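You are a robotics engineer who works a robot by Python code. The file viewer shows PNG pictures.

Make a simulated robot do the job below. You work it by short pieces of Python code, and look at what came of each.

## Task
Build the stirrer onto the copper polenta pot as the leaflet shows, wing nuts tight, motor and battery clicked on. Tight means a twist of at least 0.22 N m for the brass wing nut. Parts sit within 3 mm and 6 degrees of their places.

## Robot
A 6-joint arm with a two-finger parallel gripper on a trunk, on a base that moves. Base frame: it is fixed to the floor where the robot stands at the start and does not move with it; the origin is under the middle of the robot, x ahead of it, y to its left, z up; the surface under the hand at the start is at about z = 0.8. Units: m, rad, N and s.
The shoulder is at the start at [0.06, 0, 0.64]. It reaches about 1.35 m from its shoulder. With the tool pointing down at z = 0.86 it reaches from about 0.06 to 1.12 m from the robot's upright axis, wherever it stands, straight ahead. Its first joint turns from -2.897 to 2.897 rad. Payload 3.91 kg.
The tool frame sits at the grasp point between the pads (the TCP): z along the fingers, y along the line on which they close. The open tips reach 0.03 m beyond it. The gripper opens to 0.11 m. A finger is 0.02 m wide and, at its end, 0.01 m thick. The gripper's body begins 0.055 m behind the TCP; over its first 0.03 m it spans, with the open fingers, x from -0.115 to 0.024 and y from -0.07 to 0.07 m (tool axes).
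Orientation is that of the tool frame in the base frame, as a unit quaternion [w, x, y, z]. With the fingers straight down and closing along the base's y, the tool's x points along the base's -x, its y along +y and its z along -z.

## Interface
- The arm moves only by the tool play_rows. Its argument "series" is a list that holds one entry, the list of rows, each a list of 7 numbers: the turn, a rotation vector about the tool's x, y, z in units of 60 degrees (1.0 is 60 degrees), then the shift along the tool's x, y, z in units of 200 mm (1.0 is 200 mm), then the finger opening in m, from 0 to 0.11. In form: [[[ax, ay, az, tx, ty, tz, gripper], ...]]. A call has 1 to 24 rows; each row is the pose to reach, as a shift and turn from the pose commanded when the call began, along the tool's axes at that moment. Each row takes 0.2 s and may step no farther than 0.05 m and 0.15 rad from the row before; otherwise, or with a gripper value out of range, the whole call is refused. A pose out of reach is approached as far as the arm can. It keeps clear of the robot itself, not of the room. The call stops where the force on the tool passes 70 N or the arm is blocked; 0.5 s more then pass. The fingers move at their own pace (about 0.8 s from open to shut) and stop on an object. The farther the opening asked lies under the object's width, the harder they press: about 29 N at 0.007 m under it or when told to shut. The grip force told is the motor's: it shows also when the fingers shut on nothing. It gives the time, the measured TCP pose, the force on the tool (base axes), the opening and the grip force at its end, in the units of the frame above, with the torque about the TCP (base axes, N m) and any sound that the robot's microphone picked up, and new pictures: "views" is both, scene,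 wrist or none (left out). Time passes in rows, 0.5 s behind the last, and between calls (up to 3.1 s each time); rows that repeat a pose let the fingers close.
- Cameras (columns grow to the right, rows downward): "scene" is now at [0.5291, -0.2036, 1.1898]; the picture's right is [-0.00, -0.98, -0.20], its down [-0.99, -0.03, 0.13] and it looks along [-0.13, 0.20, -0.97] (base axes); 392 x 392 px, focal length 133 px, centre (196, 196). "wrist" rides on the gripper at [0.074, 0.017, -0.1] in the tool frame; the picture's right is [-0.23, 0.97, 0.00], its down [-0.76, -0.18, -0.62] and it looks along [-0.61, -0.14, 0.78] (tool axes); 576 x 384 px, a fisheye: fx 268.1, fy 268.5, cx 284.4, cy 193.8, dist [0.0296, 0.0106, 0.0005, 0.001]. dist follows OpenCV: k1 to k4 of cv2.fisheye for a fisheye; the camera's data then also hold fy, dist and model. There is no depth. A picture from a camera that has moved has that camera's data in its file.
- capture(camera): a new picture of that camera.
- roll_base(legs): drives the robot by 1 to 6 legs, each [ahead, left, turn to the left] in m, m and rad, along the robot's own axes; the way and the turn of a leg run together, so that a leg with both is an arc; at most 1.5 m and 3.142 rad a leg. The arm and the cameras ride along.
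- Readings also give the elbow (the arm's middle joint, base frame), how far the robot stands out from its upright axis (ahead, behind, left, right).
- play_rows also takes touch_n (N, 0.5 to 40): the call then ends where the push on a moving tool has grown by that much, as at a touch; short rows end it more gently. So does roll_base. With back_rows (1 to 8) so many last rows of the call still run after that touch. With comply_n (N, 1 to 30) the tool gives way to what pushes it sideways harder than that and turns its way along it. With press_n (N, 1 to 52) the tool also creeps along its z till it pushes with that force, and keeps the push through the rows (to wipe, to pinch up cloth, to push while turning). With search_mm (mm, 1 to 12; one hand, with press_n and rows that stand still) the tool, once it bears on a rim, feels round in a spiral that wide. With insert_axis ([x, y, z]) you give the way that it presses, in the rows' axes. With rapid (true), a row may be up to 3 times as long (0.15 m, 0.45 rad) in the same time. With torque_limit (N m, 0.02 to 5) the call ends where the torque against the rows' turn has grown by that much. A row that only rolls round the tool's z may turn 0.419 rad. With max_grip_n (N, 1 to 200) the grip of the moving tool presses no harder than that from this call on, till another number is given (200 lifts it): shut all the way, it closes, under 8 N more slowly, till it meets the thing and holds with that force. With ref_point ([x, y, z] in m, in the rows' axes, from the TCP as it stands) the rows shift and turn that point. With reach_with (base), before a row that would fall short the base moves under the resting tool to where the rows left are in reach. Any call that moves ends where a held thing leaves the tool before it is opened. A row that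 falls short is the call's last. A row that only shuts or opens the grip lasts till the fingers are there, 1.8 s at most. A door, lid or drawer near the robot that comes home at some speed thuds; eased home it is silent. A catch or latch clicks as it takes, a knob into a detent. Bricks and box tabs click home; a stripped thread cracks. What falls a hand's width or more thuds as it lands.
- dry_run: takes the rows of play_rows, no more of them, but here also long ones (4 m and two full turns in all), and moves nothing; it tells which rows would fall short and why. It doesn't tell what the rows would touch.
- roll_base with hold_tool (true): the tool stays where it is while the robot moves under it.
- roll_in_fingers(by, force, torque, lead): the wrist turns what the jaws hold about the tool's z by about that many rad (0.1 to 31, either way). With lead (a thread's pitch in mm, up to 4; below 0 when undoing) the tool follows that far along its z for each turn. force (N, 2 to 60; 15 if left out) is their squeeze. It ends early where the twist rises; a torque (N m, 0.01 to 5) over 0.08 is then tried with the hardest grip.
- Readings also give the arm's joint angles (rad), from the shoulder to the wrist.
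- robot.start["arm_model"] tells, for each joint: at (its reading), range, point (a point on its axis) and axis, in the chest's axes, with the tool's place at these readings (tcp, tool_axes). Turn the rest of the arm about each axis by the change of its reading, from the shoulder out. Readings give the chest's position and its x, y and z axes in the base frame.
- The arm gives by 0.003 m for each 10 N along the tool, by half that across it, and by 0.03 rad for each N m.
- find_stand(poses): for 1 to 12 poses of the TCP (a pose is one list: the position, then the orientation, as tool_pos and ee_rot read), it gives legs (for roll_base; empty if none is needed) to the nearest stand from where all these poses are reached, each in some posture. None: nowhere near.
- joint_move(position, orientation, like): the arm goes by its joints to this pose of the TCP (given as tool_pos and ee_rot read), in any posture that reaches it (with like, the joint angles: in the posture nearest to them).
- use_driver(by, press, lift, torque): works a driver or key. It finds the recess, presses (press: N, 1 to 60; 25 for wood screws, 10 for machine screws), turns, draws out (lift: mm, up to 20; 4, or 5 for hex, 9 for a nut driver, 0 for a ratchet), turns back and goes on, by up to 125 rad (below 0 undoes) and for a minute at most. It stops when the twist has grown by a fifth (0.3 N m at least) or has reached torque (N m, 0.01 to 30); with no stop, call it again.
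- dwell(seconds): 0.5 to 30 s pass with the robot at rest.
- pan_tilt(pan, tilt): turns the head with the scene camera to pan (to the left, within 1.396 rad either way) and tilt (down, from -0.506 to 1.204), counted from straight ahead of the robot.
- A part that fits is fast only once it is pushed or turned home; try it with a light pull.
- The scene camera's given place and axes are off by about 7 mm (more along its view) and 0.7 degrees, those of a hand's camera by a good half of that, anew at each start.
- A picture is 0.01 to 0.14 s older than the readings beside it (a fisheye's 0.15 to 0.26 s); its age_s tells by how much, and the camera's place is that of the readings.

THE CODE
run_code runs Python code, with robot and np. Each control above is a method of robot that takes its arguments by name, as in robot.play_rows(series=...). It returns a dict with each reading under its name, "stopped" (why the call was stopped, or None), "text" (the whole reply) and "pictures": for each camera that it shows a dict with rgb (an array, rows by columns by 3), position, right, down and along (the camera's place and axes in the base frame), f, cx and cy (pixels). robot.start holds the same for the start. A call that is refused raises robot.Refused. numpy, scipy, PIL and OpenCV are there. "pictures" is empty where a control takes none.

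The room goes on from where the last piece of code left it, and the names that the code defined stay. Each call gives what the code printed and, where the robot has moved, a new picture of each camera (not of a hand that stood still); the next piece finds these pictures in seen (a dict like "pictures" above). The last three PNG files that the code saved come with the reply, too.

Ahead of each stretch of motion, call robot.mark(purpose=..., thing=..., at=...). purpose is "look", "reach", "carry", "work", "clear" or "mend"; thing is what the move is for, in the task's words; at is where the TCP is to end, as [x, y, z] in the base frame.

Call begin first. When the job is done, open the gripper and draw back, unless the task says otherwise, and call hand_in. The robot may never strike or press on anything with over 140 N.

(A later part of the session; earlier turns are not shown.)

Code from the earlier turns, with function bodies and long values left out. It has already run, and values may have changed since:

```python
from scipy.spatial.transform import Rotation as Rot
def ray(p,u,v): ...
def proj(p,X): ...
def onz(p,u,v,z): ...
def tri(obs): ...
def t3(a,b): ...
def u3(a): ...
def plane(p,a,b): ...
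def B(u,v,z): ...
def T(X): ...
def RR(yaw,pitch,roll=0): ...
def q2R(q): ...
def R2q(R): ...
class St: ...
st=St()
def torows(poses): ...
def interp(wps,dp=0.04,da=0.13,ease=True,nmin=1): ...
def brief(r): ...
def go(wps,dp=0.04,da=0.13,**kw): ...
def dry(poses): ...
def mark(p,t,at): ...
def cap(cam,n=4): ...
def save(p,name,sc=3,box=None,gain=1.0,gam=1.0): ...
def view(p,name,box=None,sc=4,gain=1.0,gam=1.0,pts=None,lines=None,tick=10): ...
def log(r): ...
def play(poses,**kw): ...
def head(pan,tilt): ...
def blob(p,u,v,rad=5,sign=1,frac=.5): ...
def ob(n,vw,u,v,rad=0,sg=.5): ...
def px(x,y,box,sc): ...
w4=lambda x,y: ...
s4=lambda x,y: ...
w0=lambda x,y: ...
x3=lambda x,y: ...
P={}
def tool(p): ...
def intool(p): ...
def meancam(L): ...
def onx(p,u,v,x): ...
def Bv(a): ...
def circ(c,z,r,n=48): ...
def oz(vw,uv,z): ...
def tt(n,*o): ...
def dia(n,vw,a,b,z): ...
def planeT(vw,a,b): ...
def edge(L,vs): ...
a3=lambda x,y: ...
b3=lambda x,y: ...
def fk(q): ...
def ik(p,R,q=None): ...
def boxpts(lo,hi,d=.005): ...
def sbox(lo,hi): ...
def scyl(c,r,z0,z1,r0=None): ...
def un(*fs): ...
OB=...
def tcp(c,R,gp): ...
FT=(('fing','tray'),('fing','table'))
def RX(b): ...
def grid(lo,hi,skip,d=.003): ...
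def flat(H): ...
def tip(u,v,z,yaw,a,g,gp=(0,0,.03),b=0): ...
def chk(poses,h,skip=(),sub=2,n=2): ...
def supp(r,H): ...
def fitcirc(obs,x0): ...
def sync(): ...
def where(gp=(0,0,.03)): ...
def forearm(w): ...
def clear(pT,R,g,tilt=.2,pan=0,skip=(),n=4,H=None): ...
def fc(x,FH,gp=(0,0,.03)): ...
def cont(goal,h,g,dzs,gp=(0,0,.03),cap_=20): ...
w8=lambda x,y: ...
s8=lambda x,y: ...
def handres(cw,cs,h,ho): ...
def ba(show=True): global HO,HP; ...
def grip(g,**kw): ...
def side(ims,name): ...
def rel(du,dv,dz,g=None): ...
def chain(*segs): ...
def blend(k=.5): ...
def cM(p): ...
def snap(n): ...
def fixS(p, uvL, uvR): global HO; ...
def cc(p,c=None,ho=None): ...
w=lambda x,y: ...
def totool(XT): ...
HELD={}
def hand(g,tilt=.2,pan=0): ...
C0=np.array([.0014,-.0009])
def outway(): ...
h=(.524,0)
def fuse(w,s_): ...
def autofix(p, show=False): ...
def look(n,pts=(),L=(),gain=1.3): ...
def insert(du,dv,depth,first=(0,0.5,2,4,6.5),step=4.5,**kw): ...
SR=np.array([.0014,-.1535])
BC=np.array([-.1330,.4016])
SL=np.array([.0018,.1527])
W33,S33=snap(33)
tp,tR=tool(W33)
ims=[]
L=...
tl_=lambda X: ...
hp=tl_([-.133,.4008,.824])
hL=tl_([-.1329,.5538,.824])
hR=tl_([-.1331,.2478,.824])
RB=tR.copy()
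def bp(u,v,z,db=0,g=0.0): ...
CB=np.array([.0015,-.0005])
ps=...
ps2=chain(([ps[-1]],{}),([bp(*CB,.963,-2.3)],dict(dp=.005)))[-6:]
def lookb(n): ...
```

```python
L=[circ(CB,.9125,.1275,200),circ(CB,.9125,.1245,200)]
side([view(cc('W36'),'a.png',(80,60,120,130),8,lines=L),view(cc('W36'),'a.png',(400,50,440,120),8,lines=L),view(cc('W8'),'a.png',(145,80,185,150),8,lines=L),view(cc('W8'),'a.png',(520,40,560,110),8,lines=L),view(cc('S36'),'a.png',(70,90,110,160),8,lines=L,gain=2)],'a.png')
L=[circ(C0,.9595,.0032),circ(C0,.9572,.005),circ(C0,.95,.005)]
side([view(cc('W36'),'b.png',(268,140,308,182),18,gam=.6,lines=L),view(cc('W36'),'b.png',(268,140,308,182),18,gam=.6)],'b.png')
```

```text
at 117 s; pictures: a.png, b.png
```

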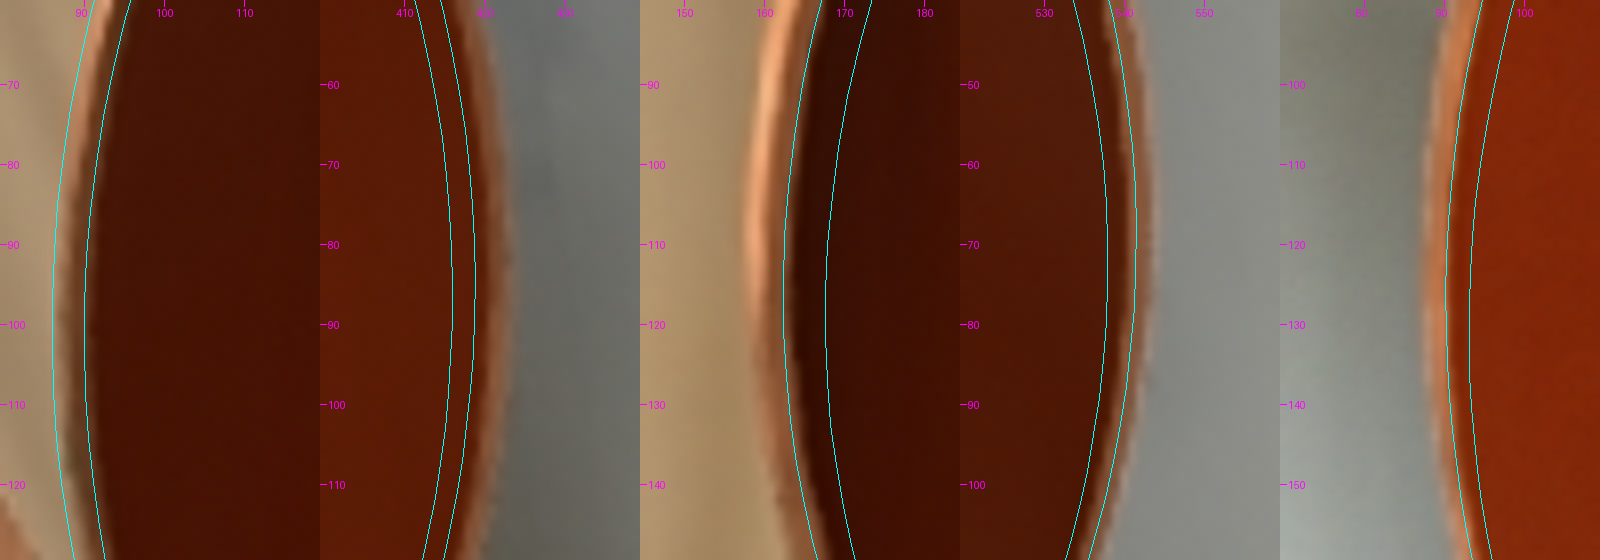

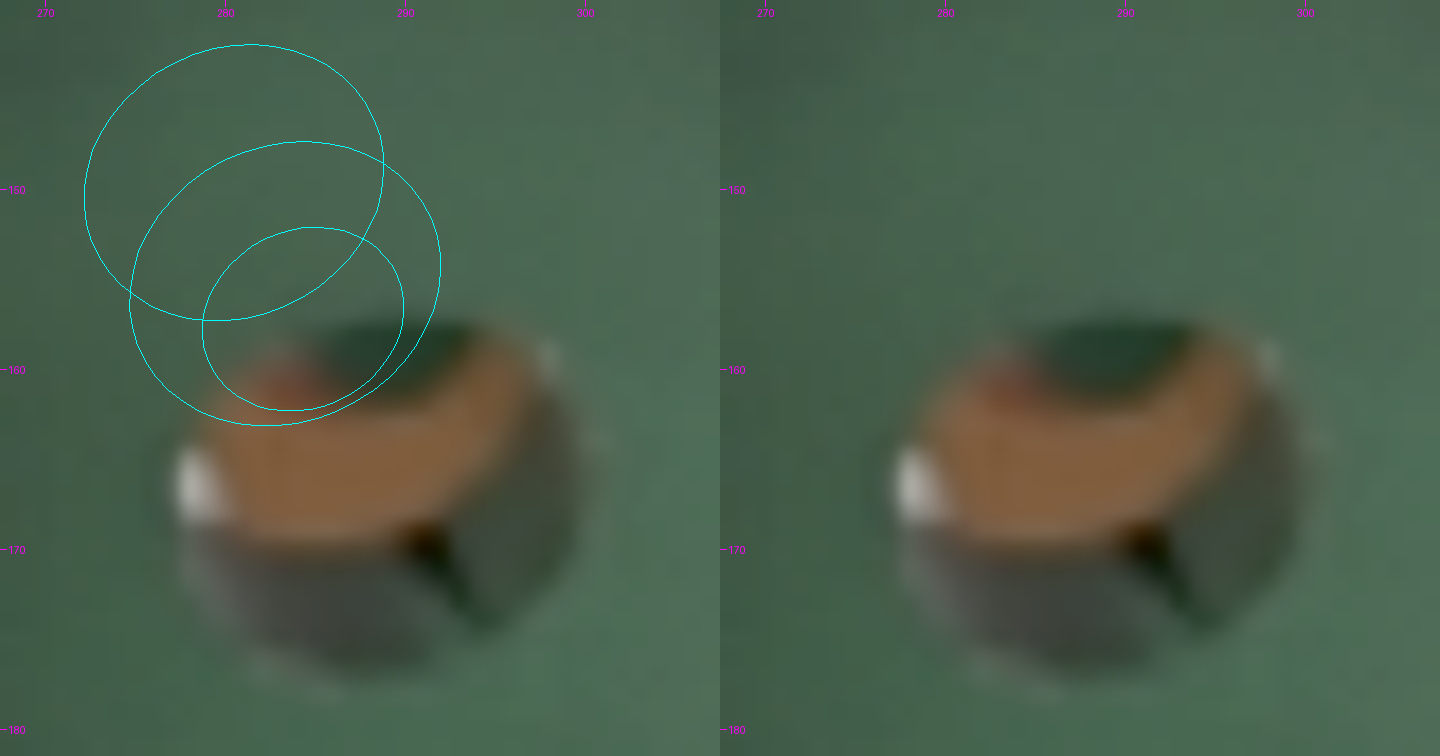

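```python
sync();u0,v0=.0033,-.0005
ps=[bp(u0,v0,z,db) for z,db in[(.9625,-2.4),(.961,-2.3),(.959,-2.),(.957,-1.5),(.955,-.9),(.953,-.4),(.9515,0),(.950,0),(.9485,0),(.947,0),(.945,0),(.942,0),(.938,0),(.934,0),(.930,0),(.927,0),(.925,0),(.923,0)]]
play(ps,touch_n=4);lookb(37)
```

```text
t 120.9 T [-0.002   0.0015  0.9511] F(T) [-0.2418  0.4489 -2.6   ] tq [-0.12, 0.04, 0.06] w 0.0568 gf 28.7 q [0.489, -0.262, 0.0, 2.046, 0.047, 1.171, 1.365] stopped stopped in row 18: the force on the tool changed by as much as was asked; the commanded pose now lies on the row's line, as far along as the tool got
  > joints allow a turn about the tool's z of: [1.571, -4.363]
  > stopped in row 18: the force on the tool changed by as much as was asked; the commanded pose now lies on the row's line, as far along as the tool got
at [ 0.0024 -0.0003  0.9262] yaw -89.8 pitch -0.4 side 10.8
at [0.0022 0.1527 0.9267] yaw -89.8 pitch -0.4 side 10.8
at [ 0.0027 -0.1533  0.9256] yaw -89.8 pitch -0.4 side 10.8
at 121 s; pictures: scene, wrist, a.png
```

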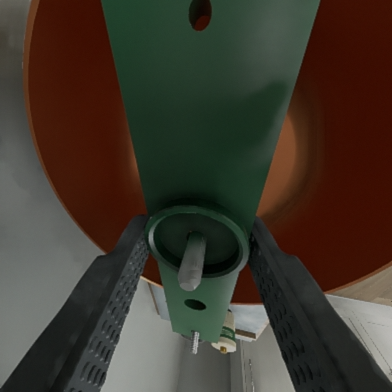

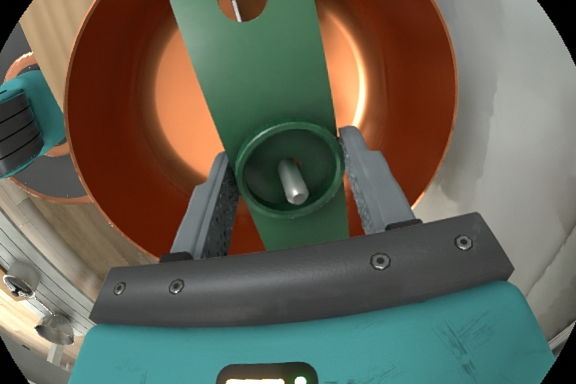

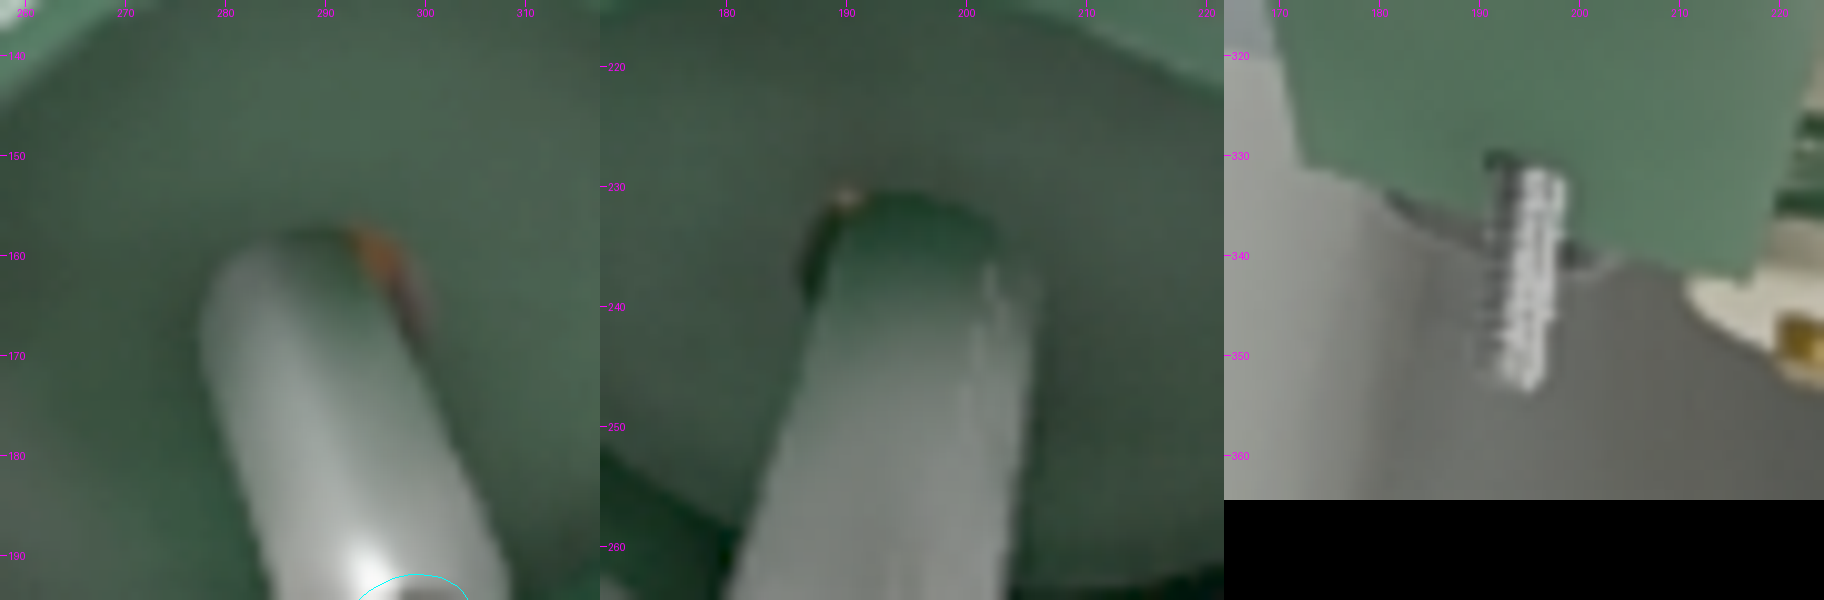

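```python
HELD.clear();OB['bridge']=un(sbox([-.0265,-.172,.926],[.0295,.171,.934]),scyl(CB,.027,.93,.943))
gn=(0,0,.0205)
for n,S_ in(('L',SL),('R',SR)):
  for a in(45,50,55):
    H=hand(.028,*h);print(n,a,[(yaw,*clear(T(tip(*S_,.962,yaw,a,0,gn)[0]),RR(yaw,a),0,H=H,skip=(('fing','studL'),('fing','studR')),n=1)[0]) for yaw in(-90,-75,-60,-45,0,45,60,75,90)])
tt('wn1 a',('W26',(254,105)),('S26',(208.5,286)));tt('wn1 b',('W26',(304,61)),('S26',(168.5,332)))
for n,ys in(('wn1',(-110,-120,-131)),('wn2',(-35,-53))):
  for a in(45,50):
    for yaw in ys:
        p,R,_=tip(*P[n][:2],.826,yaw,a,0,gn);print(n,a,yaw,clear(T(p),R,.03,*h,skip=(n,),n=3),ik(p,R)[-1])
```

```text
L 45 [(-90, -8.2, 'body', 'shelf'), (-75, 1.1, 'body', 'shelf'), (-60, 3.1, 'head', 'shelf'), (-45, 4.9, 'head', 'shelf'), (0, 14.2, 'fing', 'bridge'), (45, 4.9, 'head', 'shelf'), (60, 3.1, 'head', 'shelf'), (75, 1.1, 'body', 'shelf'), (90, -8.2, 'body', 'shelf')]
L 50 [(-90, -7.9, 'body', 'shelf'), (-75, 4.2, 'body', 'shelf'), (-60, 7.2, 'head', 'shelf'), (-45, 10.2, 'head', 'shelf'), (0, 14.2, 'fing', 'bridge'), (45, 10.2, 'head', 'shelf'), (60, 7.2, 'head', 'shelf'), (75, 4.2, 'body', 'shelf'), (90, -12.6, 'wj', 'shelf')]
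L 55 [(-90, -4.4, 'body', 'shelf'), (-75, 8.0, 'body', 'shelf'), (-60, 10.7, 'head', 'shelf'), (-45, 14.4, 'fing', 'bridge'), (0, 14.4, 'fing', 'bridge'), (45, 14.4, 'fing', 'bridge'), (60, 10.7, 'head', 'shelf'), (75, 8.0, 'body', 'shelf'), (90, -20.9, 'wj', 'shelf')]
R 45 [(-90, -8.2, 'body', 'shelf'), (-75, 1.4, 'body', 'shelf'), (-60, 3.5, 'head', 'shelf'), (-45, 5.3, 'head', 'shelf'), (0, 14.2, 'fing', 'bridge'), (45, 5.3, 'head', 'shelf'), (60, 3.5, 'head', 'shelf'), (75, -17.0, 'wcam', 'mill'), (90, -17.0, 'wcam', 'mill')]
R 50 [(-90, -12.3, 'wj', 'shelf'), (-75, 4.6, 'body', 'shelf'), (-60, 7.6, 'head', 'shelf'), (-45, 10.5, 'head', 'shelf'), (0, 14.2, 'fing', 'bridge'), (45, 10.5, 'head', 'shelf'), (60, 7.6, 'head', 'shelf'), (75, -29.0, 'wcam', 'mill'), (90, -30.3, 'wcam', 'mill')]
R 55 [(-90, -20.5, 'wj', 'shelf'), (-75, -2.5, 'wcam', 'paddle'), (-60, 11.1, 'head', 'shelf'), (-45, 14.4, 'fing', 'bridge'), (0, 14.4, 'fing', 'bridge'), (45, 12.3, 'body', 'mill'), (60, 6.7, 'wcam', 'mill'), (75, -29.8, 'wcam', 'mill'), (90, -43.7, 'wcam', 'mill')]
wn1 a [-0.002   0.498   0.8306] [[-2.5, 0.8], [-1.6, -0.3]]
wn1 b [0.0206 0.5251 0.833 ] [[-0.7, 0.1], [-0.4, 0.0]]
wn1 45 -110 [(0.2, 'fing', 'tray'), (6.2, 'fing', 'table'), (28.1, 'fing', 'wn2')] 2.7656085234990666
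wn1 45 -120 [(0.2, 'fing', 'tray'), (6.2, 'fing', 'table'), (14.0, 'wj', 'wall')] 2.8961260720699378
wn1 45 -131 [(-10.9, 'wj', 'wall'), (0.2, 'fing', 'tray'), (5.1, 'fore', 'wall')] 3.045084003724755
wn1 50 -110 [(0.2, 'fing', 'tray'), (6.2, 'fing', 'table'), (28.0, 'fing', 'wn2')] 2.7640579008137847
wn1 50 -120 [(0.2, 'fing', 'tray'), (6.2, 'fing', 'table'), (7.4, 'wj', 'wall')] 2.894009079178623
wn1 50 -131 [(-19.6, 'wj', 'wall'), (-3.6, 'fore', 'wall'), (0.2, 'fing', 'tray')] 3.0439751826084076
wn2 45 -35 [(0.2, 'fing', 'tray'), (6.2, 'fing', 'table'), (31.0, 'fing', 'cradle')] 2.047610526897852
wn2 45 -53 [(0.2, 'fing', 'tray'), (6.2, 'fing', 'table'), (33.2, 'fing', 'cradle')] 2.2196271121969127
wn2 50 -35 [(0.2, 'fing', 'tray'), (6.2, 'fing', 'table'), (30.7, 'fing', 'cradle')] 2.0976958751246157
wn2 50 -53 [(0.2, 'fing', 'tray'), (6.2, 'fing', 'table'), (33.2, 'fing', 'cradle')] 2.2482804485873658
at 121 s; pictures: none, as the robot has not moved
```

```python
blend(.7);g=.066;AN=50
ps=[rel(0,0,0,g)];st.g=g
ps+=chain(([bp(.001,.008,.942,-1,g),bp(-.004,.03,.951,-2,g),bp(-.05,.06,.962,-2,g)],dict(dp=.018,ease=False)),
  ([tip(-.08,.25,.98,-75,20,.05,gn,-7),tip(-.065,.5,.92,-55,46,.03,gn),tip(*P['wn2'][:2],.875,-53,AN,.03,gn)],{}),([tip(*P['wn2'][:2],.852,-53,AN,.03,gn)],dict(dp=.025)))
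c=chk(ps,h,skip=(('fing','bridge'),));chk(ps,h)
if c>3:
    mark('clear','bridge',ps[4][0]);play(ps[:1],quiet=True)
    mark('reach','wing nut',tip(*P['wn2'][:2],.826,-53,AN,.03,gn)[0]);play(ps[1:])
    W38,S38=snap(38);where(gn);L=[circ(P['wn2'],z,.0093) for z in(.811,.8235)]
    side([view(cc(W38),'a.png',(220,70,360,210),6,lines=L),view(cc(S38),'a.png',(130,170,270,310),6,lines=L,gain=1.5)],'a.png')
```

```text
24 rows; clearance [(2.2, 'fing', 'wn2', 23), (8.0, 'body', 'shelf', 1), (16.1, 'fing', 'shelf', 1), (22.9, 'fing', 'paddle', 0), (26.7, 'fing', 'studL', 9)]
24 rows; clearance [(2.2, 'fing', 'wn2', 23), (2.8, 'fing', 'bridge', 1), (8.0, 'body', 'shelf', 1), (26.7, 'fing', 'studL', 9), (33.9, 'fing', 'paddle', 5)]
at 121 s; pictures: none, as the robot has not moved
```

```python
mark('clear','bridge',ps[4][0]);play(ps[:1],quiet=True)
mark('reach','wing nut',tip(*P['wn2'][:2],.826,-53,AN,.03,gn)[0]);play(ps[1:])
W38,S38=snap(38);where(gn);L=[circ(P['wn2'],z,.0093) for z in(.811,.8235)]
side([view(cc(W38),'a.png',(220,70,360,210),6,lines=L),view(cc(S38),'a.png',(130,170,270,310),6,lines=L,gain=1.5)],'a.png')
```

```text
t 127.0 T [-0.0627  0.5823  0.8643] F(T) [-1.1396 -0.0347  0.2   ] tq [-0.01, 0.04, 0.0] w 0.0307 gf 0.1 q [-0.812, 0.241, 0.0, 1.796, -0.756, 1.583, 2.218] stopped None
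  > joints allow a turn about the tool's z of: [0.698, -5.236]
at [-0.0534  0.5701  0.851 ] yaw -52.9 pitch 50.0 side -0.1
at 127 s; pictures: scene, wrist, a.png
```

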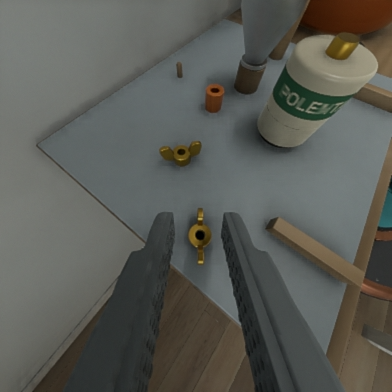

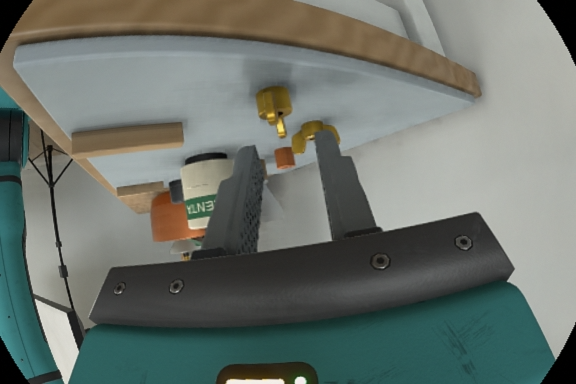

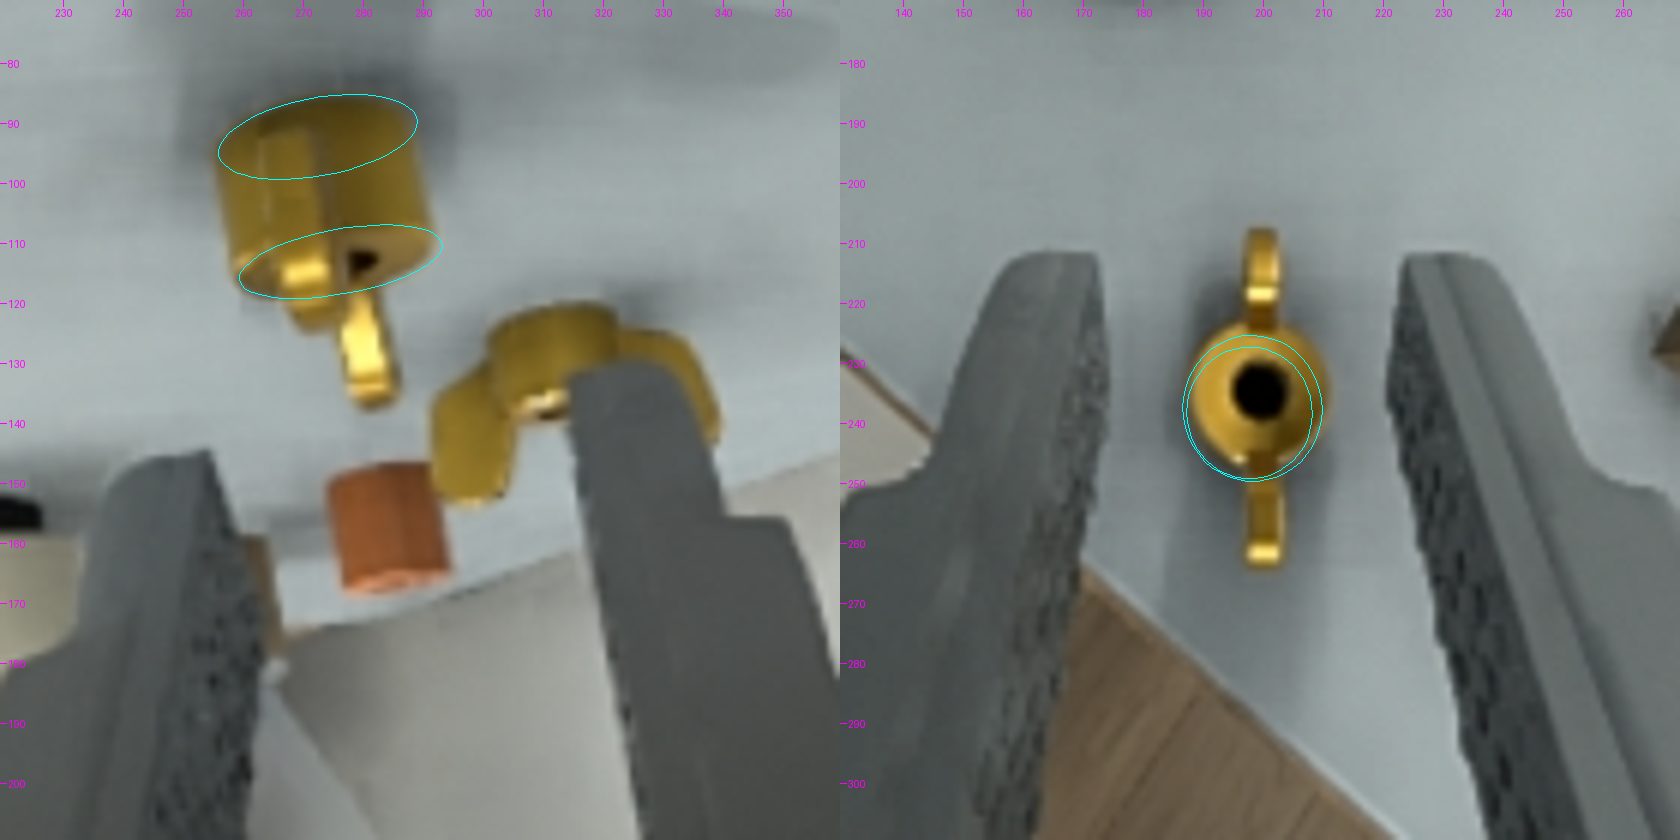

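```python
print(fixS(S38,(172.3,211.4),(223.6,211.6)))
x=tt('wn2',('W38',px(340,261,(220,70),6)),('S38',px(1260-840,391,(130,170),6)))
sync();gn=(0,0,.0215)
a=tip(x[0],x[1],.8243,-53,AN,.028,gn)
play(interp([a],dp=.0045),touch_n=3);where(gn);play([rel(0,0,0,0.0)]*2,max_grip_n=16)
W39,S39=snap(39);where(gn)
mark('carry','wing nut',tip(*SL,.962,70,AN,0,gn)[0])
go([rel(-4,-8,20)],dp=.012);W40,S40=snap(40)
side([view(cc(W39),'a.png',(245,110,325,200),7),view(cc(W40),'a.png',(245,110,325,200),7),view(cc(S40),'a.png',(160,190,240,280),7,gain=1.5)],'a.png')
```

```text
[-0.0038  0.0063]
wn2 [-0.054   0.5681  0.823 ] [[-0.6, 0.1], [-0.4, -0.0]]
t 128.8 T [-0.0618  0.5806  0.8387] F(T) [-1.1025  0.1858 -0.1   ] tq [0.0, 0.01, -0.01] w 0.0277 gf 0.1 q [-0.81, 0.255, 0.0, 1.827, -0.757, 1.552, 2.246] stopped None
  > joints allow a turn about the tool's z of: [0.698, -5.236]
at [-0.0519  0.5674  0.8249] yaw -52.7 pitch 50.1 side -0.3
t 129.8 T [-0.0617  0.5803  0.8384] F(T) [-0.1754  0.5738 -0.1   ] tq [0.0, -0.01, 0.0] w 0.0179 gf 13.6 q [-0.81, 0.255, 0.0, 1.829, -0.759, 1.55, 2.251] stopped None
  > mean force: [-0.02, 0.0, 0.14]
  > joints allow a turn about the tool's z of: [0.698, -5.236]
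at [-0.0522  0.567   0.825 ] yaw -53.1 pitch 50.1 side 0.2
t 130.8 T [-0.0667  0.5717  0.8596] F(T) [-0.6694 -0.2047 -0.1   ] tq [0.01, -0.01, 0.01] w 0.0177 gf 17.5 q [-0.812, 0.227, 0.0, 1.829, -0.757, 1.571, 2.231] stopped None
  > joints allow a turn about the tool's z of: [0.698, -5.236]
at 131 s; pictures: scene, wrist, a.png
```

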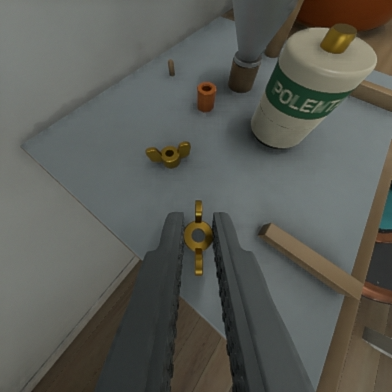

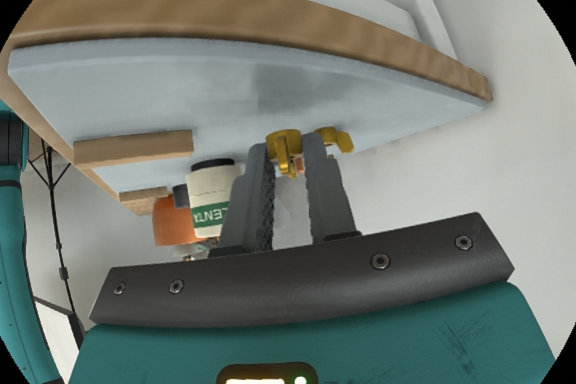

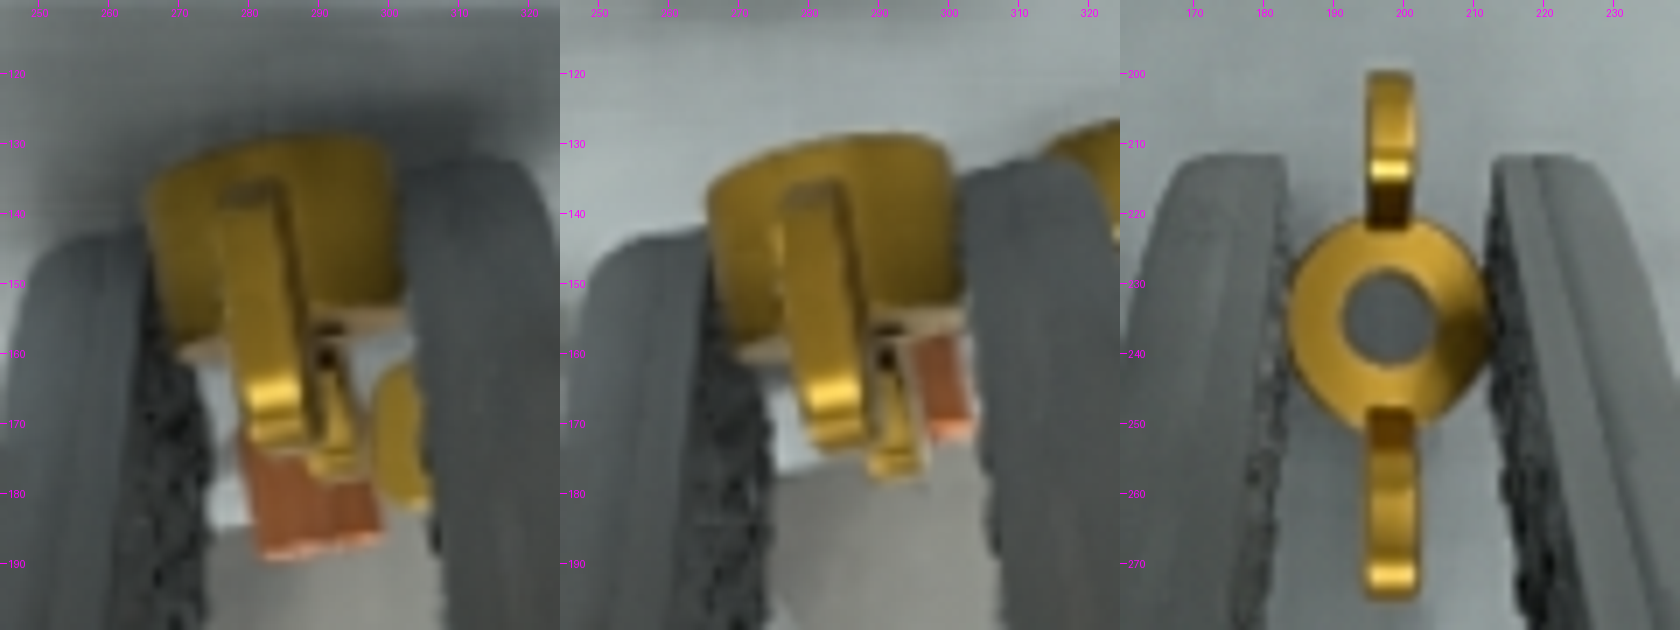

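```python
print(fixS(S40,(182.9,211.4),(212.6,211.6)))
x=tt('hub top',('W40',(286.5,157)),('S40',(197.9,235.4)))
hp=totool(x-[0,0,.0122]);print(hp);OB.pop('wn2');g=0.0
HELD.update(w=.0178,pts=totool(boxpts(x-[.015,.015,.0122],x+[.015,.015,.008])));blend(.7)
ps=chain(([tip(-.05,.53,.875,-50,AN,g,hp),tip(-.05,.45,.935,-30,AN,g,hp),tip(-.045,.26,.965,35,AN,g,hp),tip(-.02,.165,.962,68,AN,g,hp)],{}),([tip(*SL,.9525,70,AN,g,hp)],dict(dp=.012)))
c=chk(ps,h,skip=(('held','studL'),('fing','studL')));print(dry(ps))
def lookn(n,S_):
    w,s_=snap(n);c=where(hp)
    side([view(cc(w),'a.png',(240,90,330,190),7,lines=[circ(S_,.949,.0035),circ(S_,.934,.0035)]),view(cc(s_),'a.png',(175,205,225,265),13,gain=1.3,gam=.8)],'a.png');return c
if c>4:
    play(ps);c=lookn(41,SL)
```

```text
[-0.0038  0.0072]
hub top [-0.0584  0.5597  0.8433] [[-0.2, 0.0], [-0.2, -0.0]]
[0.0118 0.     0.0293]
23 rows; clearance [(5.1, 'head', 'shelf', 22), (8.4, 'body', 'shelf', 22), (27.1, 'held', 'bridge', 19), (27.3, 'held', 'tray', 0), (30.2, 'fing', 'bridge', 17)]
every row is in reach
t 136.3 T [-0.0039  0.1392  0.9793] F(T) [ 0.3161 -0.0079  0.3   ] tq [-0.03, -0.01, -0.01] w 0.0177 gf 17.3 q [0.517, -0.279, 0.0, 2.136, 0.915, 1.285, -1.712] stopped None
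  > joints allow a turn about the tool's z of: [4.712, -1.222]
at [0.0009 0.1527 0.9523] yaw 69.8 pitch 50.1 side -0.2
at 136 s; pictures: scene, wrist, a.png
```

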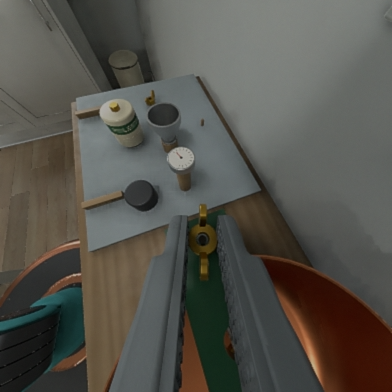

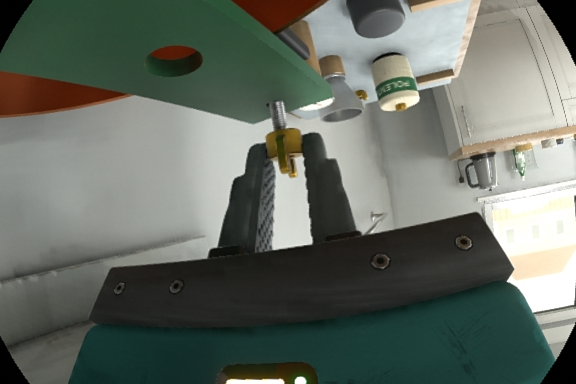

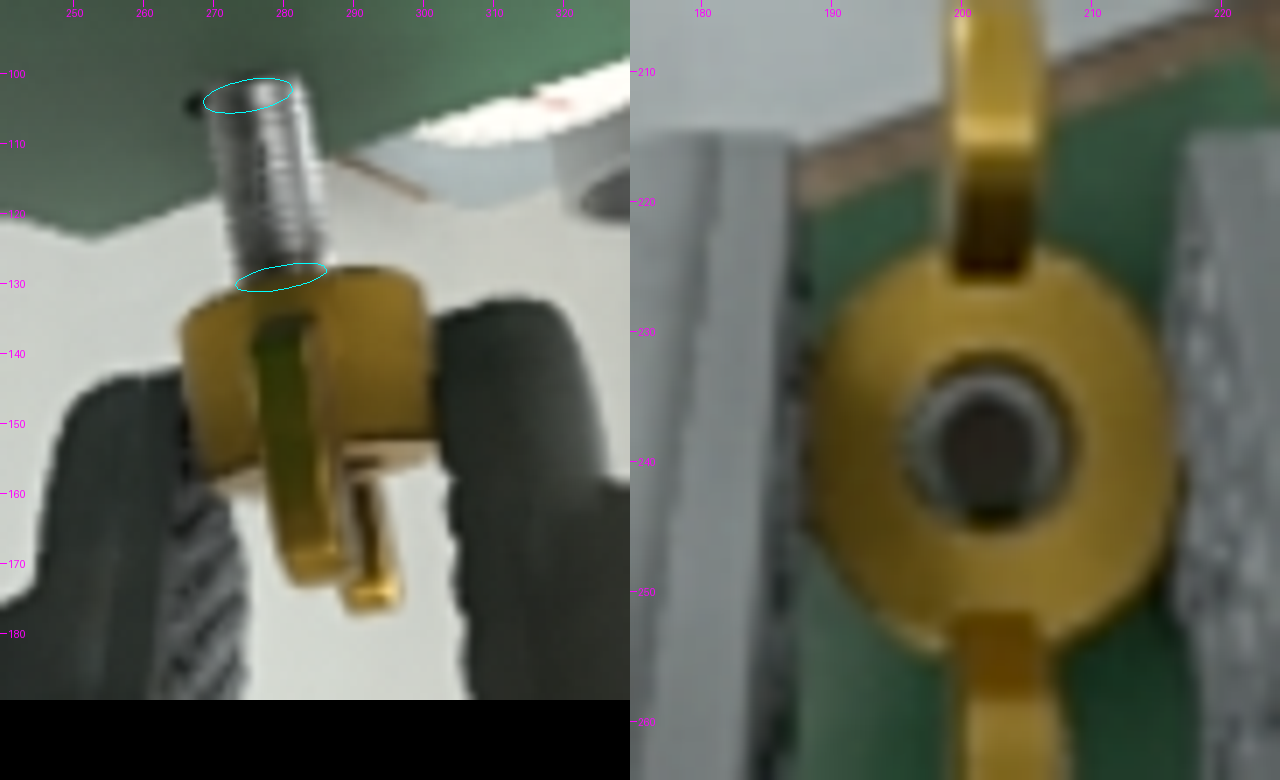

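```python
sync()
r=play([rel(.6,.1,-z) for z in np.arange(1,13,1.2)],touch_n=3);c=lookn(42,SL)
```

```text
t 137.9 T [-0.0041  0.1393  0.9775] F(T) [-0.0585  0.1913 -0.1   ] tq [-0.02, 0.0, 0.01] w 0.0177 gf 16.9 q [0.513, -0.279, 0.0, 2.14, 0.916, 1.278, -1.716] stopped stopped in row 5: the force on the tool changed by as much as was asked; the commanded pose now lies on the row's line, as far along as the tool got
  > joints allow a turn about the tool's z of: [4.712, -1.222]
  > stopped in row 5: the force on the tool changed by as much as was asked; the commanded pose now lies on the row's line, as far along as the tool got
at [0.0013 0.1534 0.9497] yaw 69.8 pitch 50.1 side -0.2
at 138 s; pictures: scene, wrist, a.png
```

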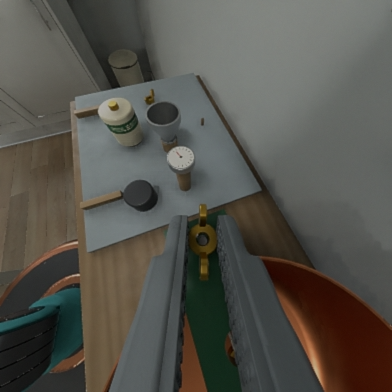

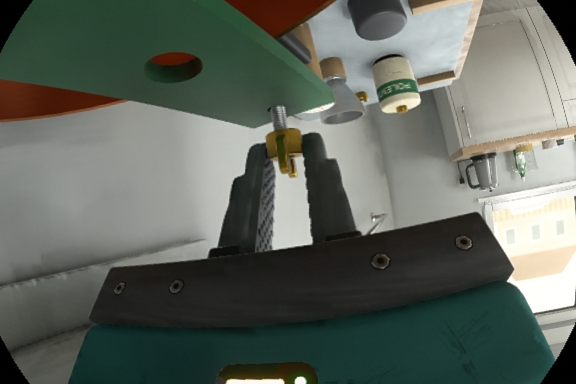

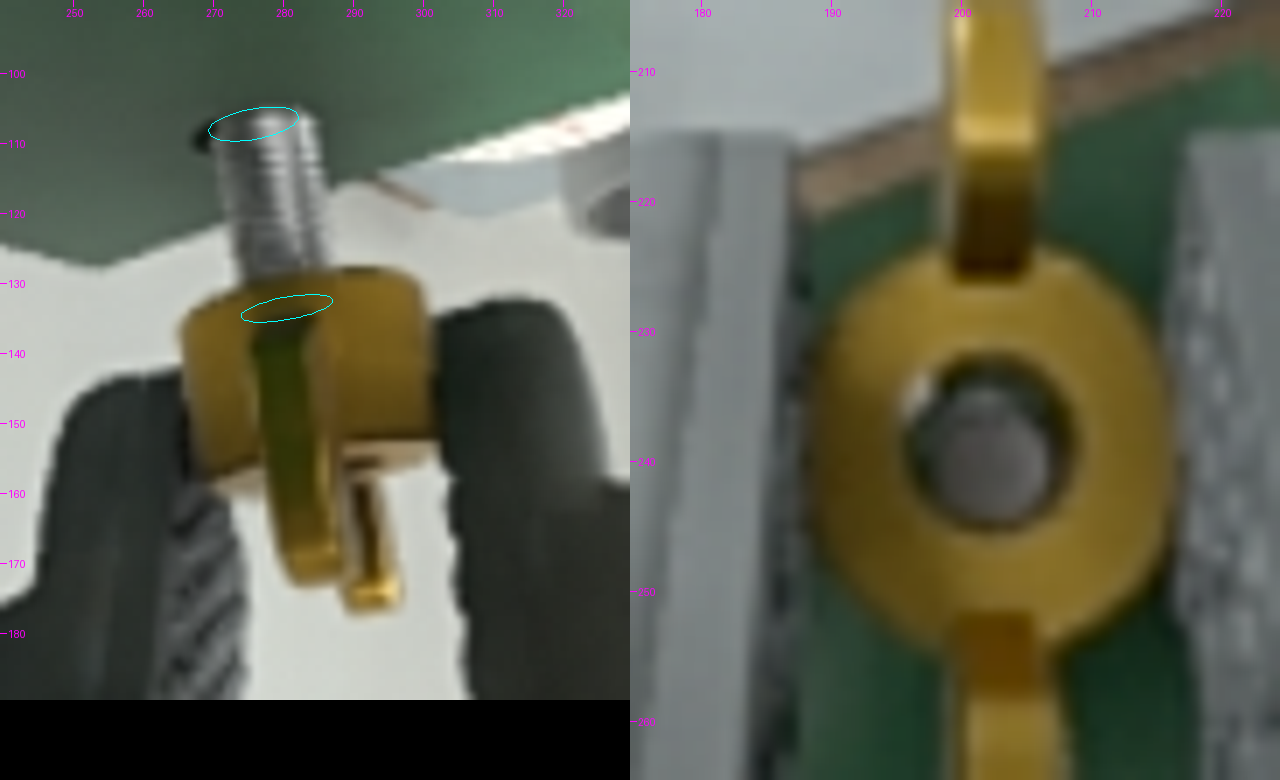

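```python
def arc(deg,n,dz=0.0,g=None,ease=True):
    c=st.p+st.R@hp;w=np.ones(n)
    if ease and n>3:w[0]=w[-1]=.5
    o=[]
    for f in np.cumsum(w)/w.sum():
        R=Rot.from_euler('z',np.radians(deg*f)).as_matrix()@st.R;o.append((c-R@hp+[0,0,dz*f*1e-3],R,st.g if g is None else g))
    return o
def down(): return [float(x) for x in st.R.T@[0,0,-1]]
mark('work','wing nut',tip(*SL,.948,-70,AN,0,hp)[0])
ps=arc(-138,24);chk(ps,h,skip=(('held','studL'),('fing','studL')))
r=play(ps,press_n=4,insert_axis=down(),torque_limit=.2);c=lookn(43,SL)
```

```text
24 rows; clearance [(6.1, 'head', 'shelf', 23), (11.4, 'body', 'shelf', 23), (15.6, 'held', 'bridge', 1), (16.6, 'fing', 'bridge', 7)]
t 143.1 T [-0.0044  0.1665  0.9672] F(T) [-3.902  -2.9706  1.8   ] tq [-0.01, 0.14, -0.02] w 0.0177 gf 17.6 q [-0.222, -0.192, 0.0, 2.089, -0.876, 1.464, 1.906] stopped None
  > joints allow a turn about the tool's z of: [1.047, -4.887]
at [0.0008 0.1528 0.9394] yaw -67.9 pitch 50.4 side -0.2
at 143 s; pictures: scene, wrist, a.png
```

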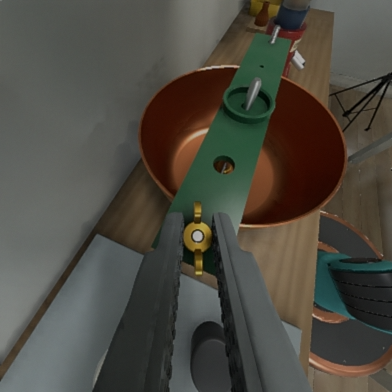

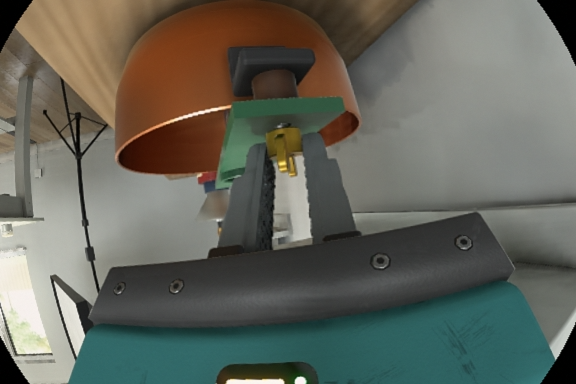

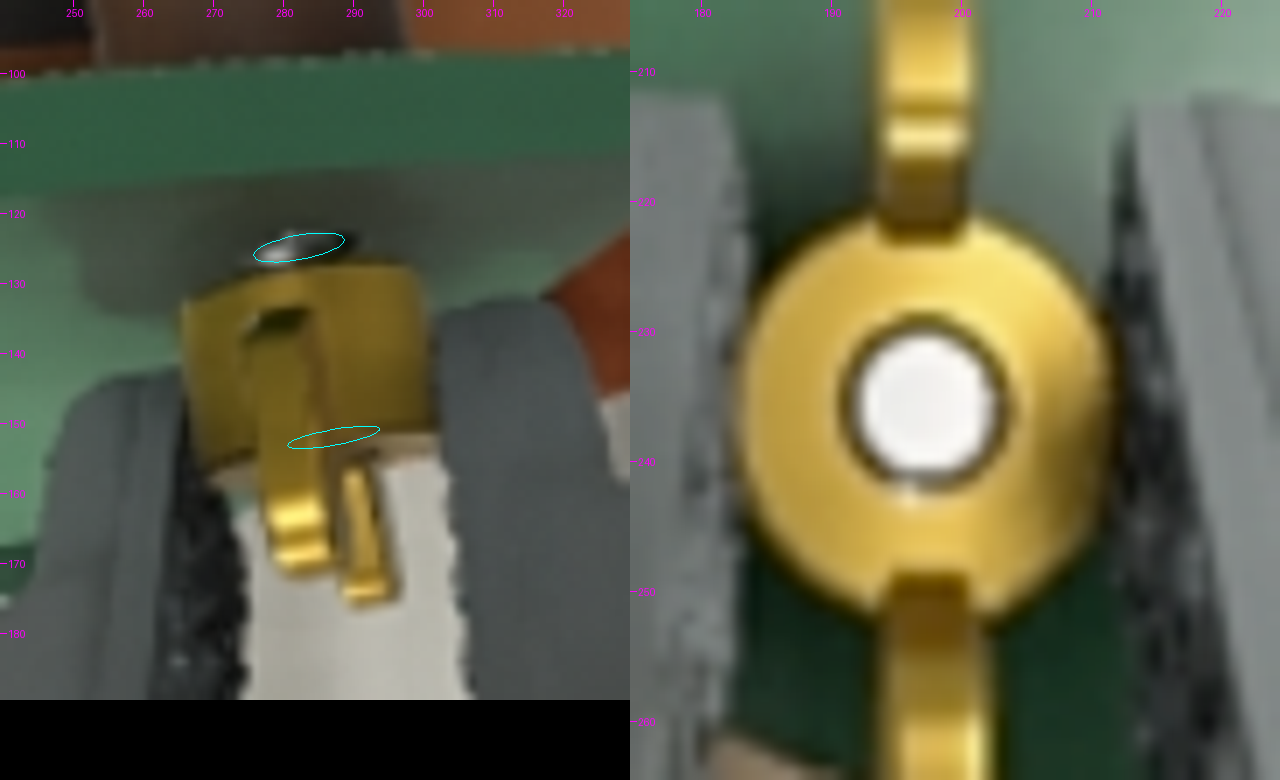

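```python
sync()
r=play([rel(-.4,-.3,z) for z in(.5,1,1.5,2,2.5,3)]+[rel(-.4,-.3,3)]*2,touch_n=6);c=lookn(44,SL)
```

```text
t 145.3 T [-0.0044  0.1665  0.9672] F(T) [-0.5872  0.5525 -1.8   ] tq [-0.01, -0.04, 0.01] w 0.0177 gf 17.2 q [-0.222, -0.194, 0.0, 2.089, -0.874, 1.463, 1.906] stopped stopped in row 8: the force on the tool changed by as much as was asked; the commanded pose now lies on the row's line, as far along as the tool got
  > mean force: [-3.04, 0.34, -5.34]
  > joints allow a turn about the tool's z of: [1.047, -4.887]
  > stopped in row 8: the force on the tool changed by as much as was asked; the commanded pose now lies on the row's line, as far along as the tool got
at [0.0006 0.1526 0.9392] yaw -67.8 pitch 50.3 side -0.2
at 145 s; pictures: scene, wrist, a.png
```

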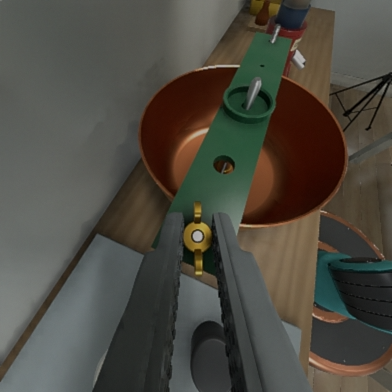

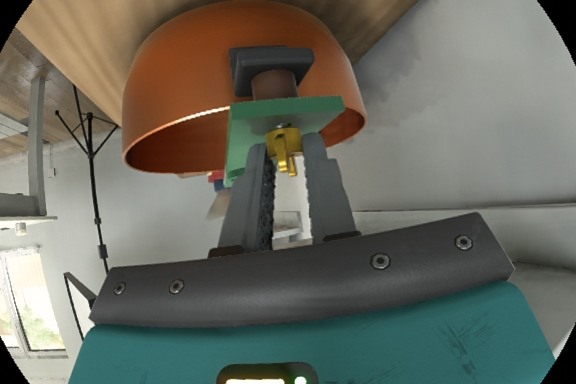

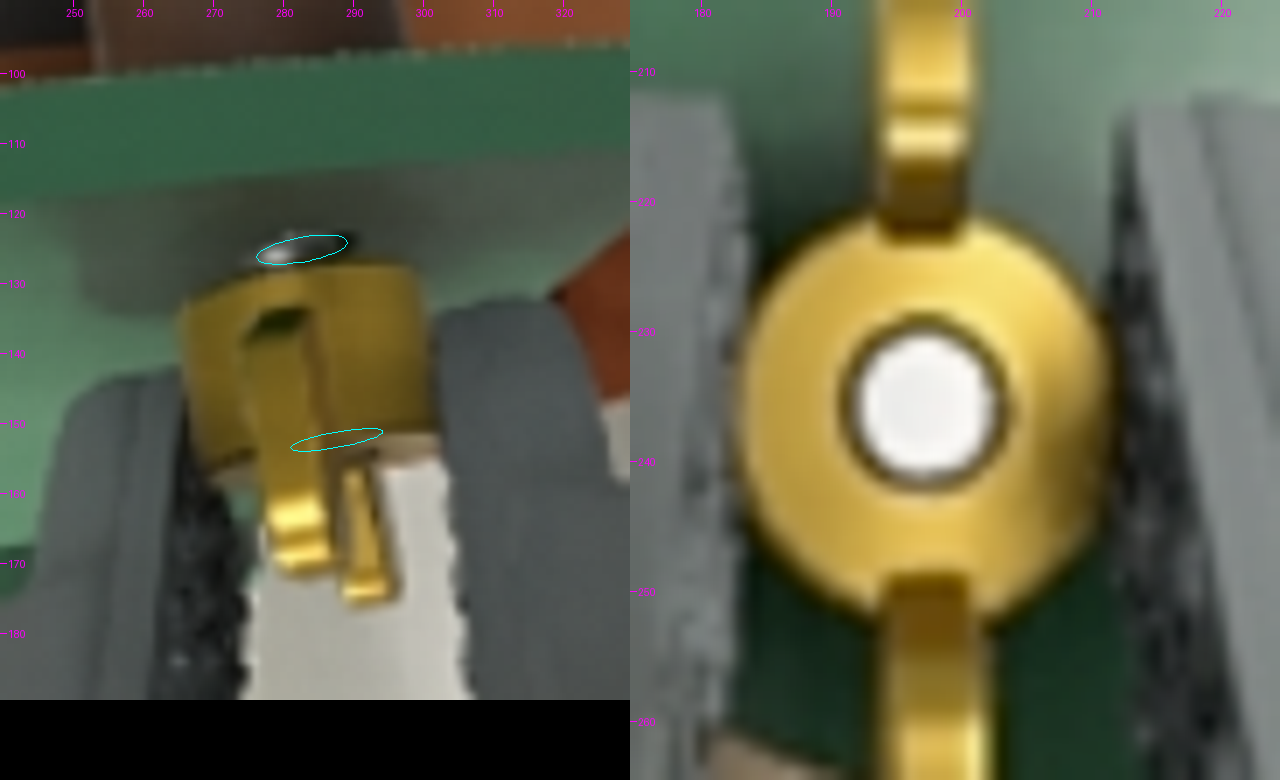

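```python
HELD.clear();sync();g=.03;OB['nutL']=scyl(SL,.02,.934,.96);WL=-68.0
P['wn1']=np.array([.0101,.5138,.8233]);YW=-113
ps=[rel(0,0,0,g)];st.g=g
ps+=chain(([tip(-.008,.165,.98,-68,AN,g,gn)],dict(dp=.02,ease=False)),([tip(-.03,.26,.985,-75,AN,g,gn),tip(-.01,.47,.94,-105,AN,g,gn),tip(*P['wn1'][:2],.88,YW,AN,g,gn)],{}),([tip(*P['wn1'][:2],.852,YW,AN,g,gn)],dict(dp=.025)))
ps+=ps[-1:]
c=chk(ps,h,skip=(('fing','bridge'),('fing','nutL'),('fing','studL'),('fing','wn1')));print(dry(ps[1:]))
if c>3:
    mark('clear','wing nut',ps[2][0]);play(ps[:1],quiet=True)
    mark('reach','wing nut',tip(*P['wn1'][:2],.825,YW,AN,.03,gn)[0]);play(ps[1:])
    W45,S45=snap(45);where(gn);L=[circ(P['wn1'],z,.0093) for z in(.811,.8232)]
    side([view(cc(W45),'a.png',(220,70,360,210),6,lines=L),view(cc(S45),'a.png',(130,170,270,310),6,lines=L,gain=1.5)],'a.png')
```

```text
18 rows; clearance [(8.0, 'head', 'shelf', 0), (15.9, 'body', 'shelf', 1), (26.1, 'wj', 'wall', 13), (42.1, 'fore', 'wall', 13), (44.9, 'head', 'leaflet', 4)]
would fall short: row 9, 10, 11, 12, 13, 14, 15, 16, 17 (row 9: the arm would meet the robot's body; short by 0.008 m and 0.017 rad; no clear posture reaches the last pose from here; it does with the base 0.0 m ahead and 0.2 to the left; it does with the tool turned by [0.192, -0.175, 0.0] rad about the base axes; with reach_with the robot looks for a place from which the rows are in reach)
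t 148.9 T [-0.0169  0.4185  0.9678] F(T) [-0.1462  0.4782  0.3   ] tq [-0.01, 0.01, 0.02] w 0.0305 gf 0.1 q [-0.515, 0.159, 0.0, 1.707, -0.536, 1.969, 2.447] stopped None
  > out of reach, approached as far as the arm can: row 9 (row 9: the arm would meet the robot's body; short by 0.01 m and 0.017 rad)
  > joints allow a turn about the tool's z of: [0.0, -4.887]
at [-0.0184  0.4026  0.9544] yaw -95.3 pitch 50.0 side -0.2
at 149 s; pictures: scene, wrist, a.png
```

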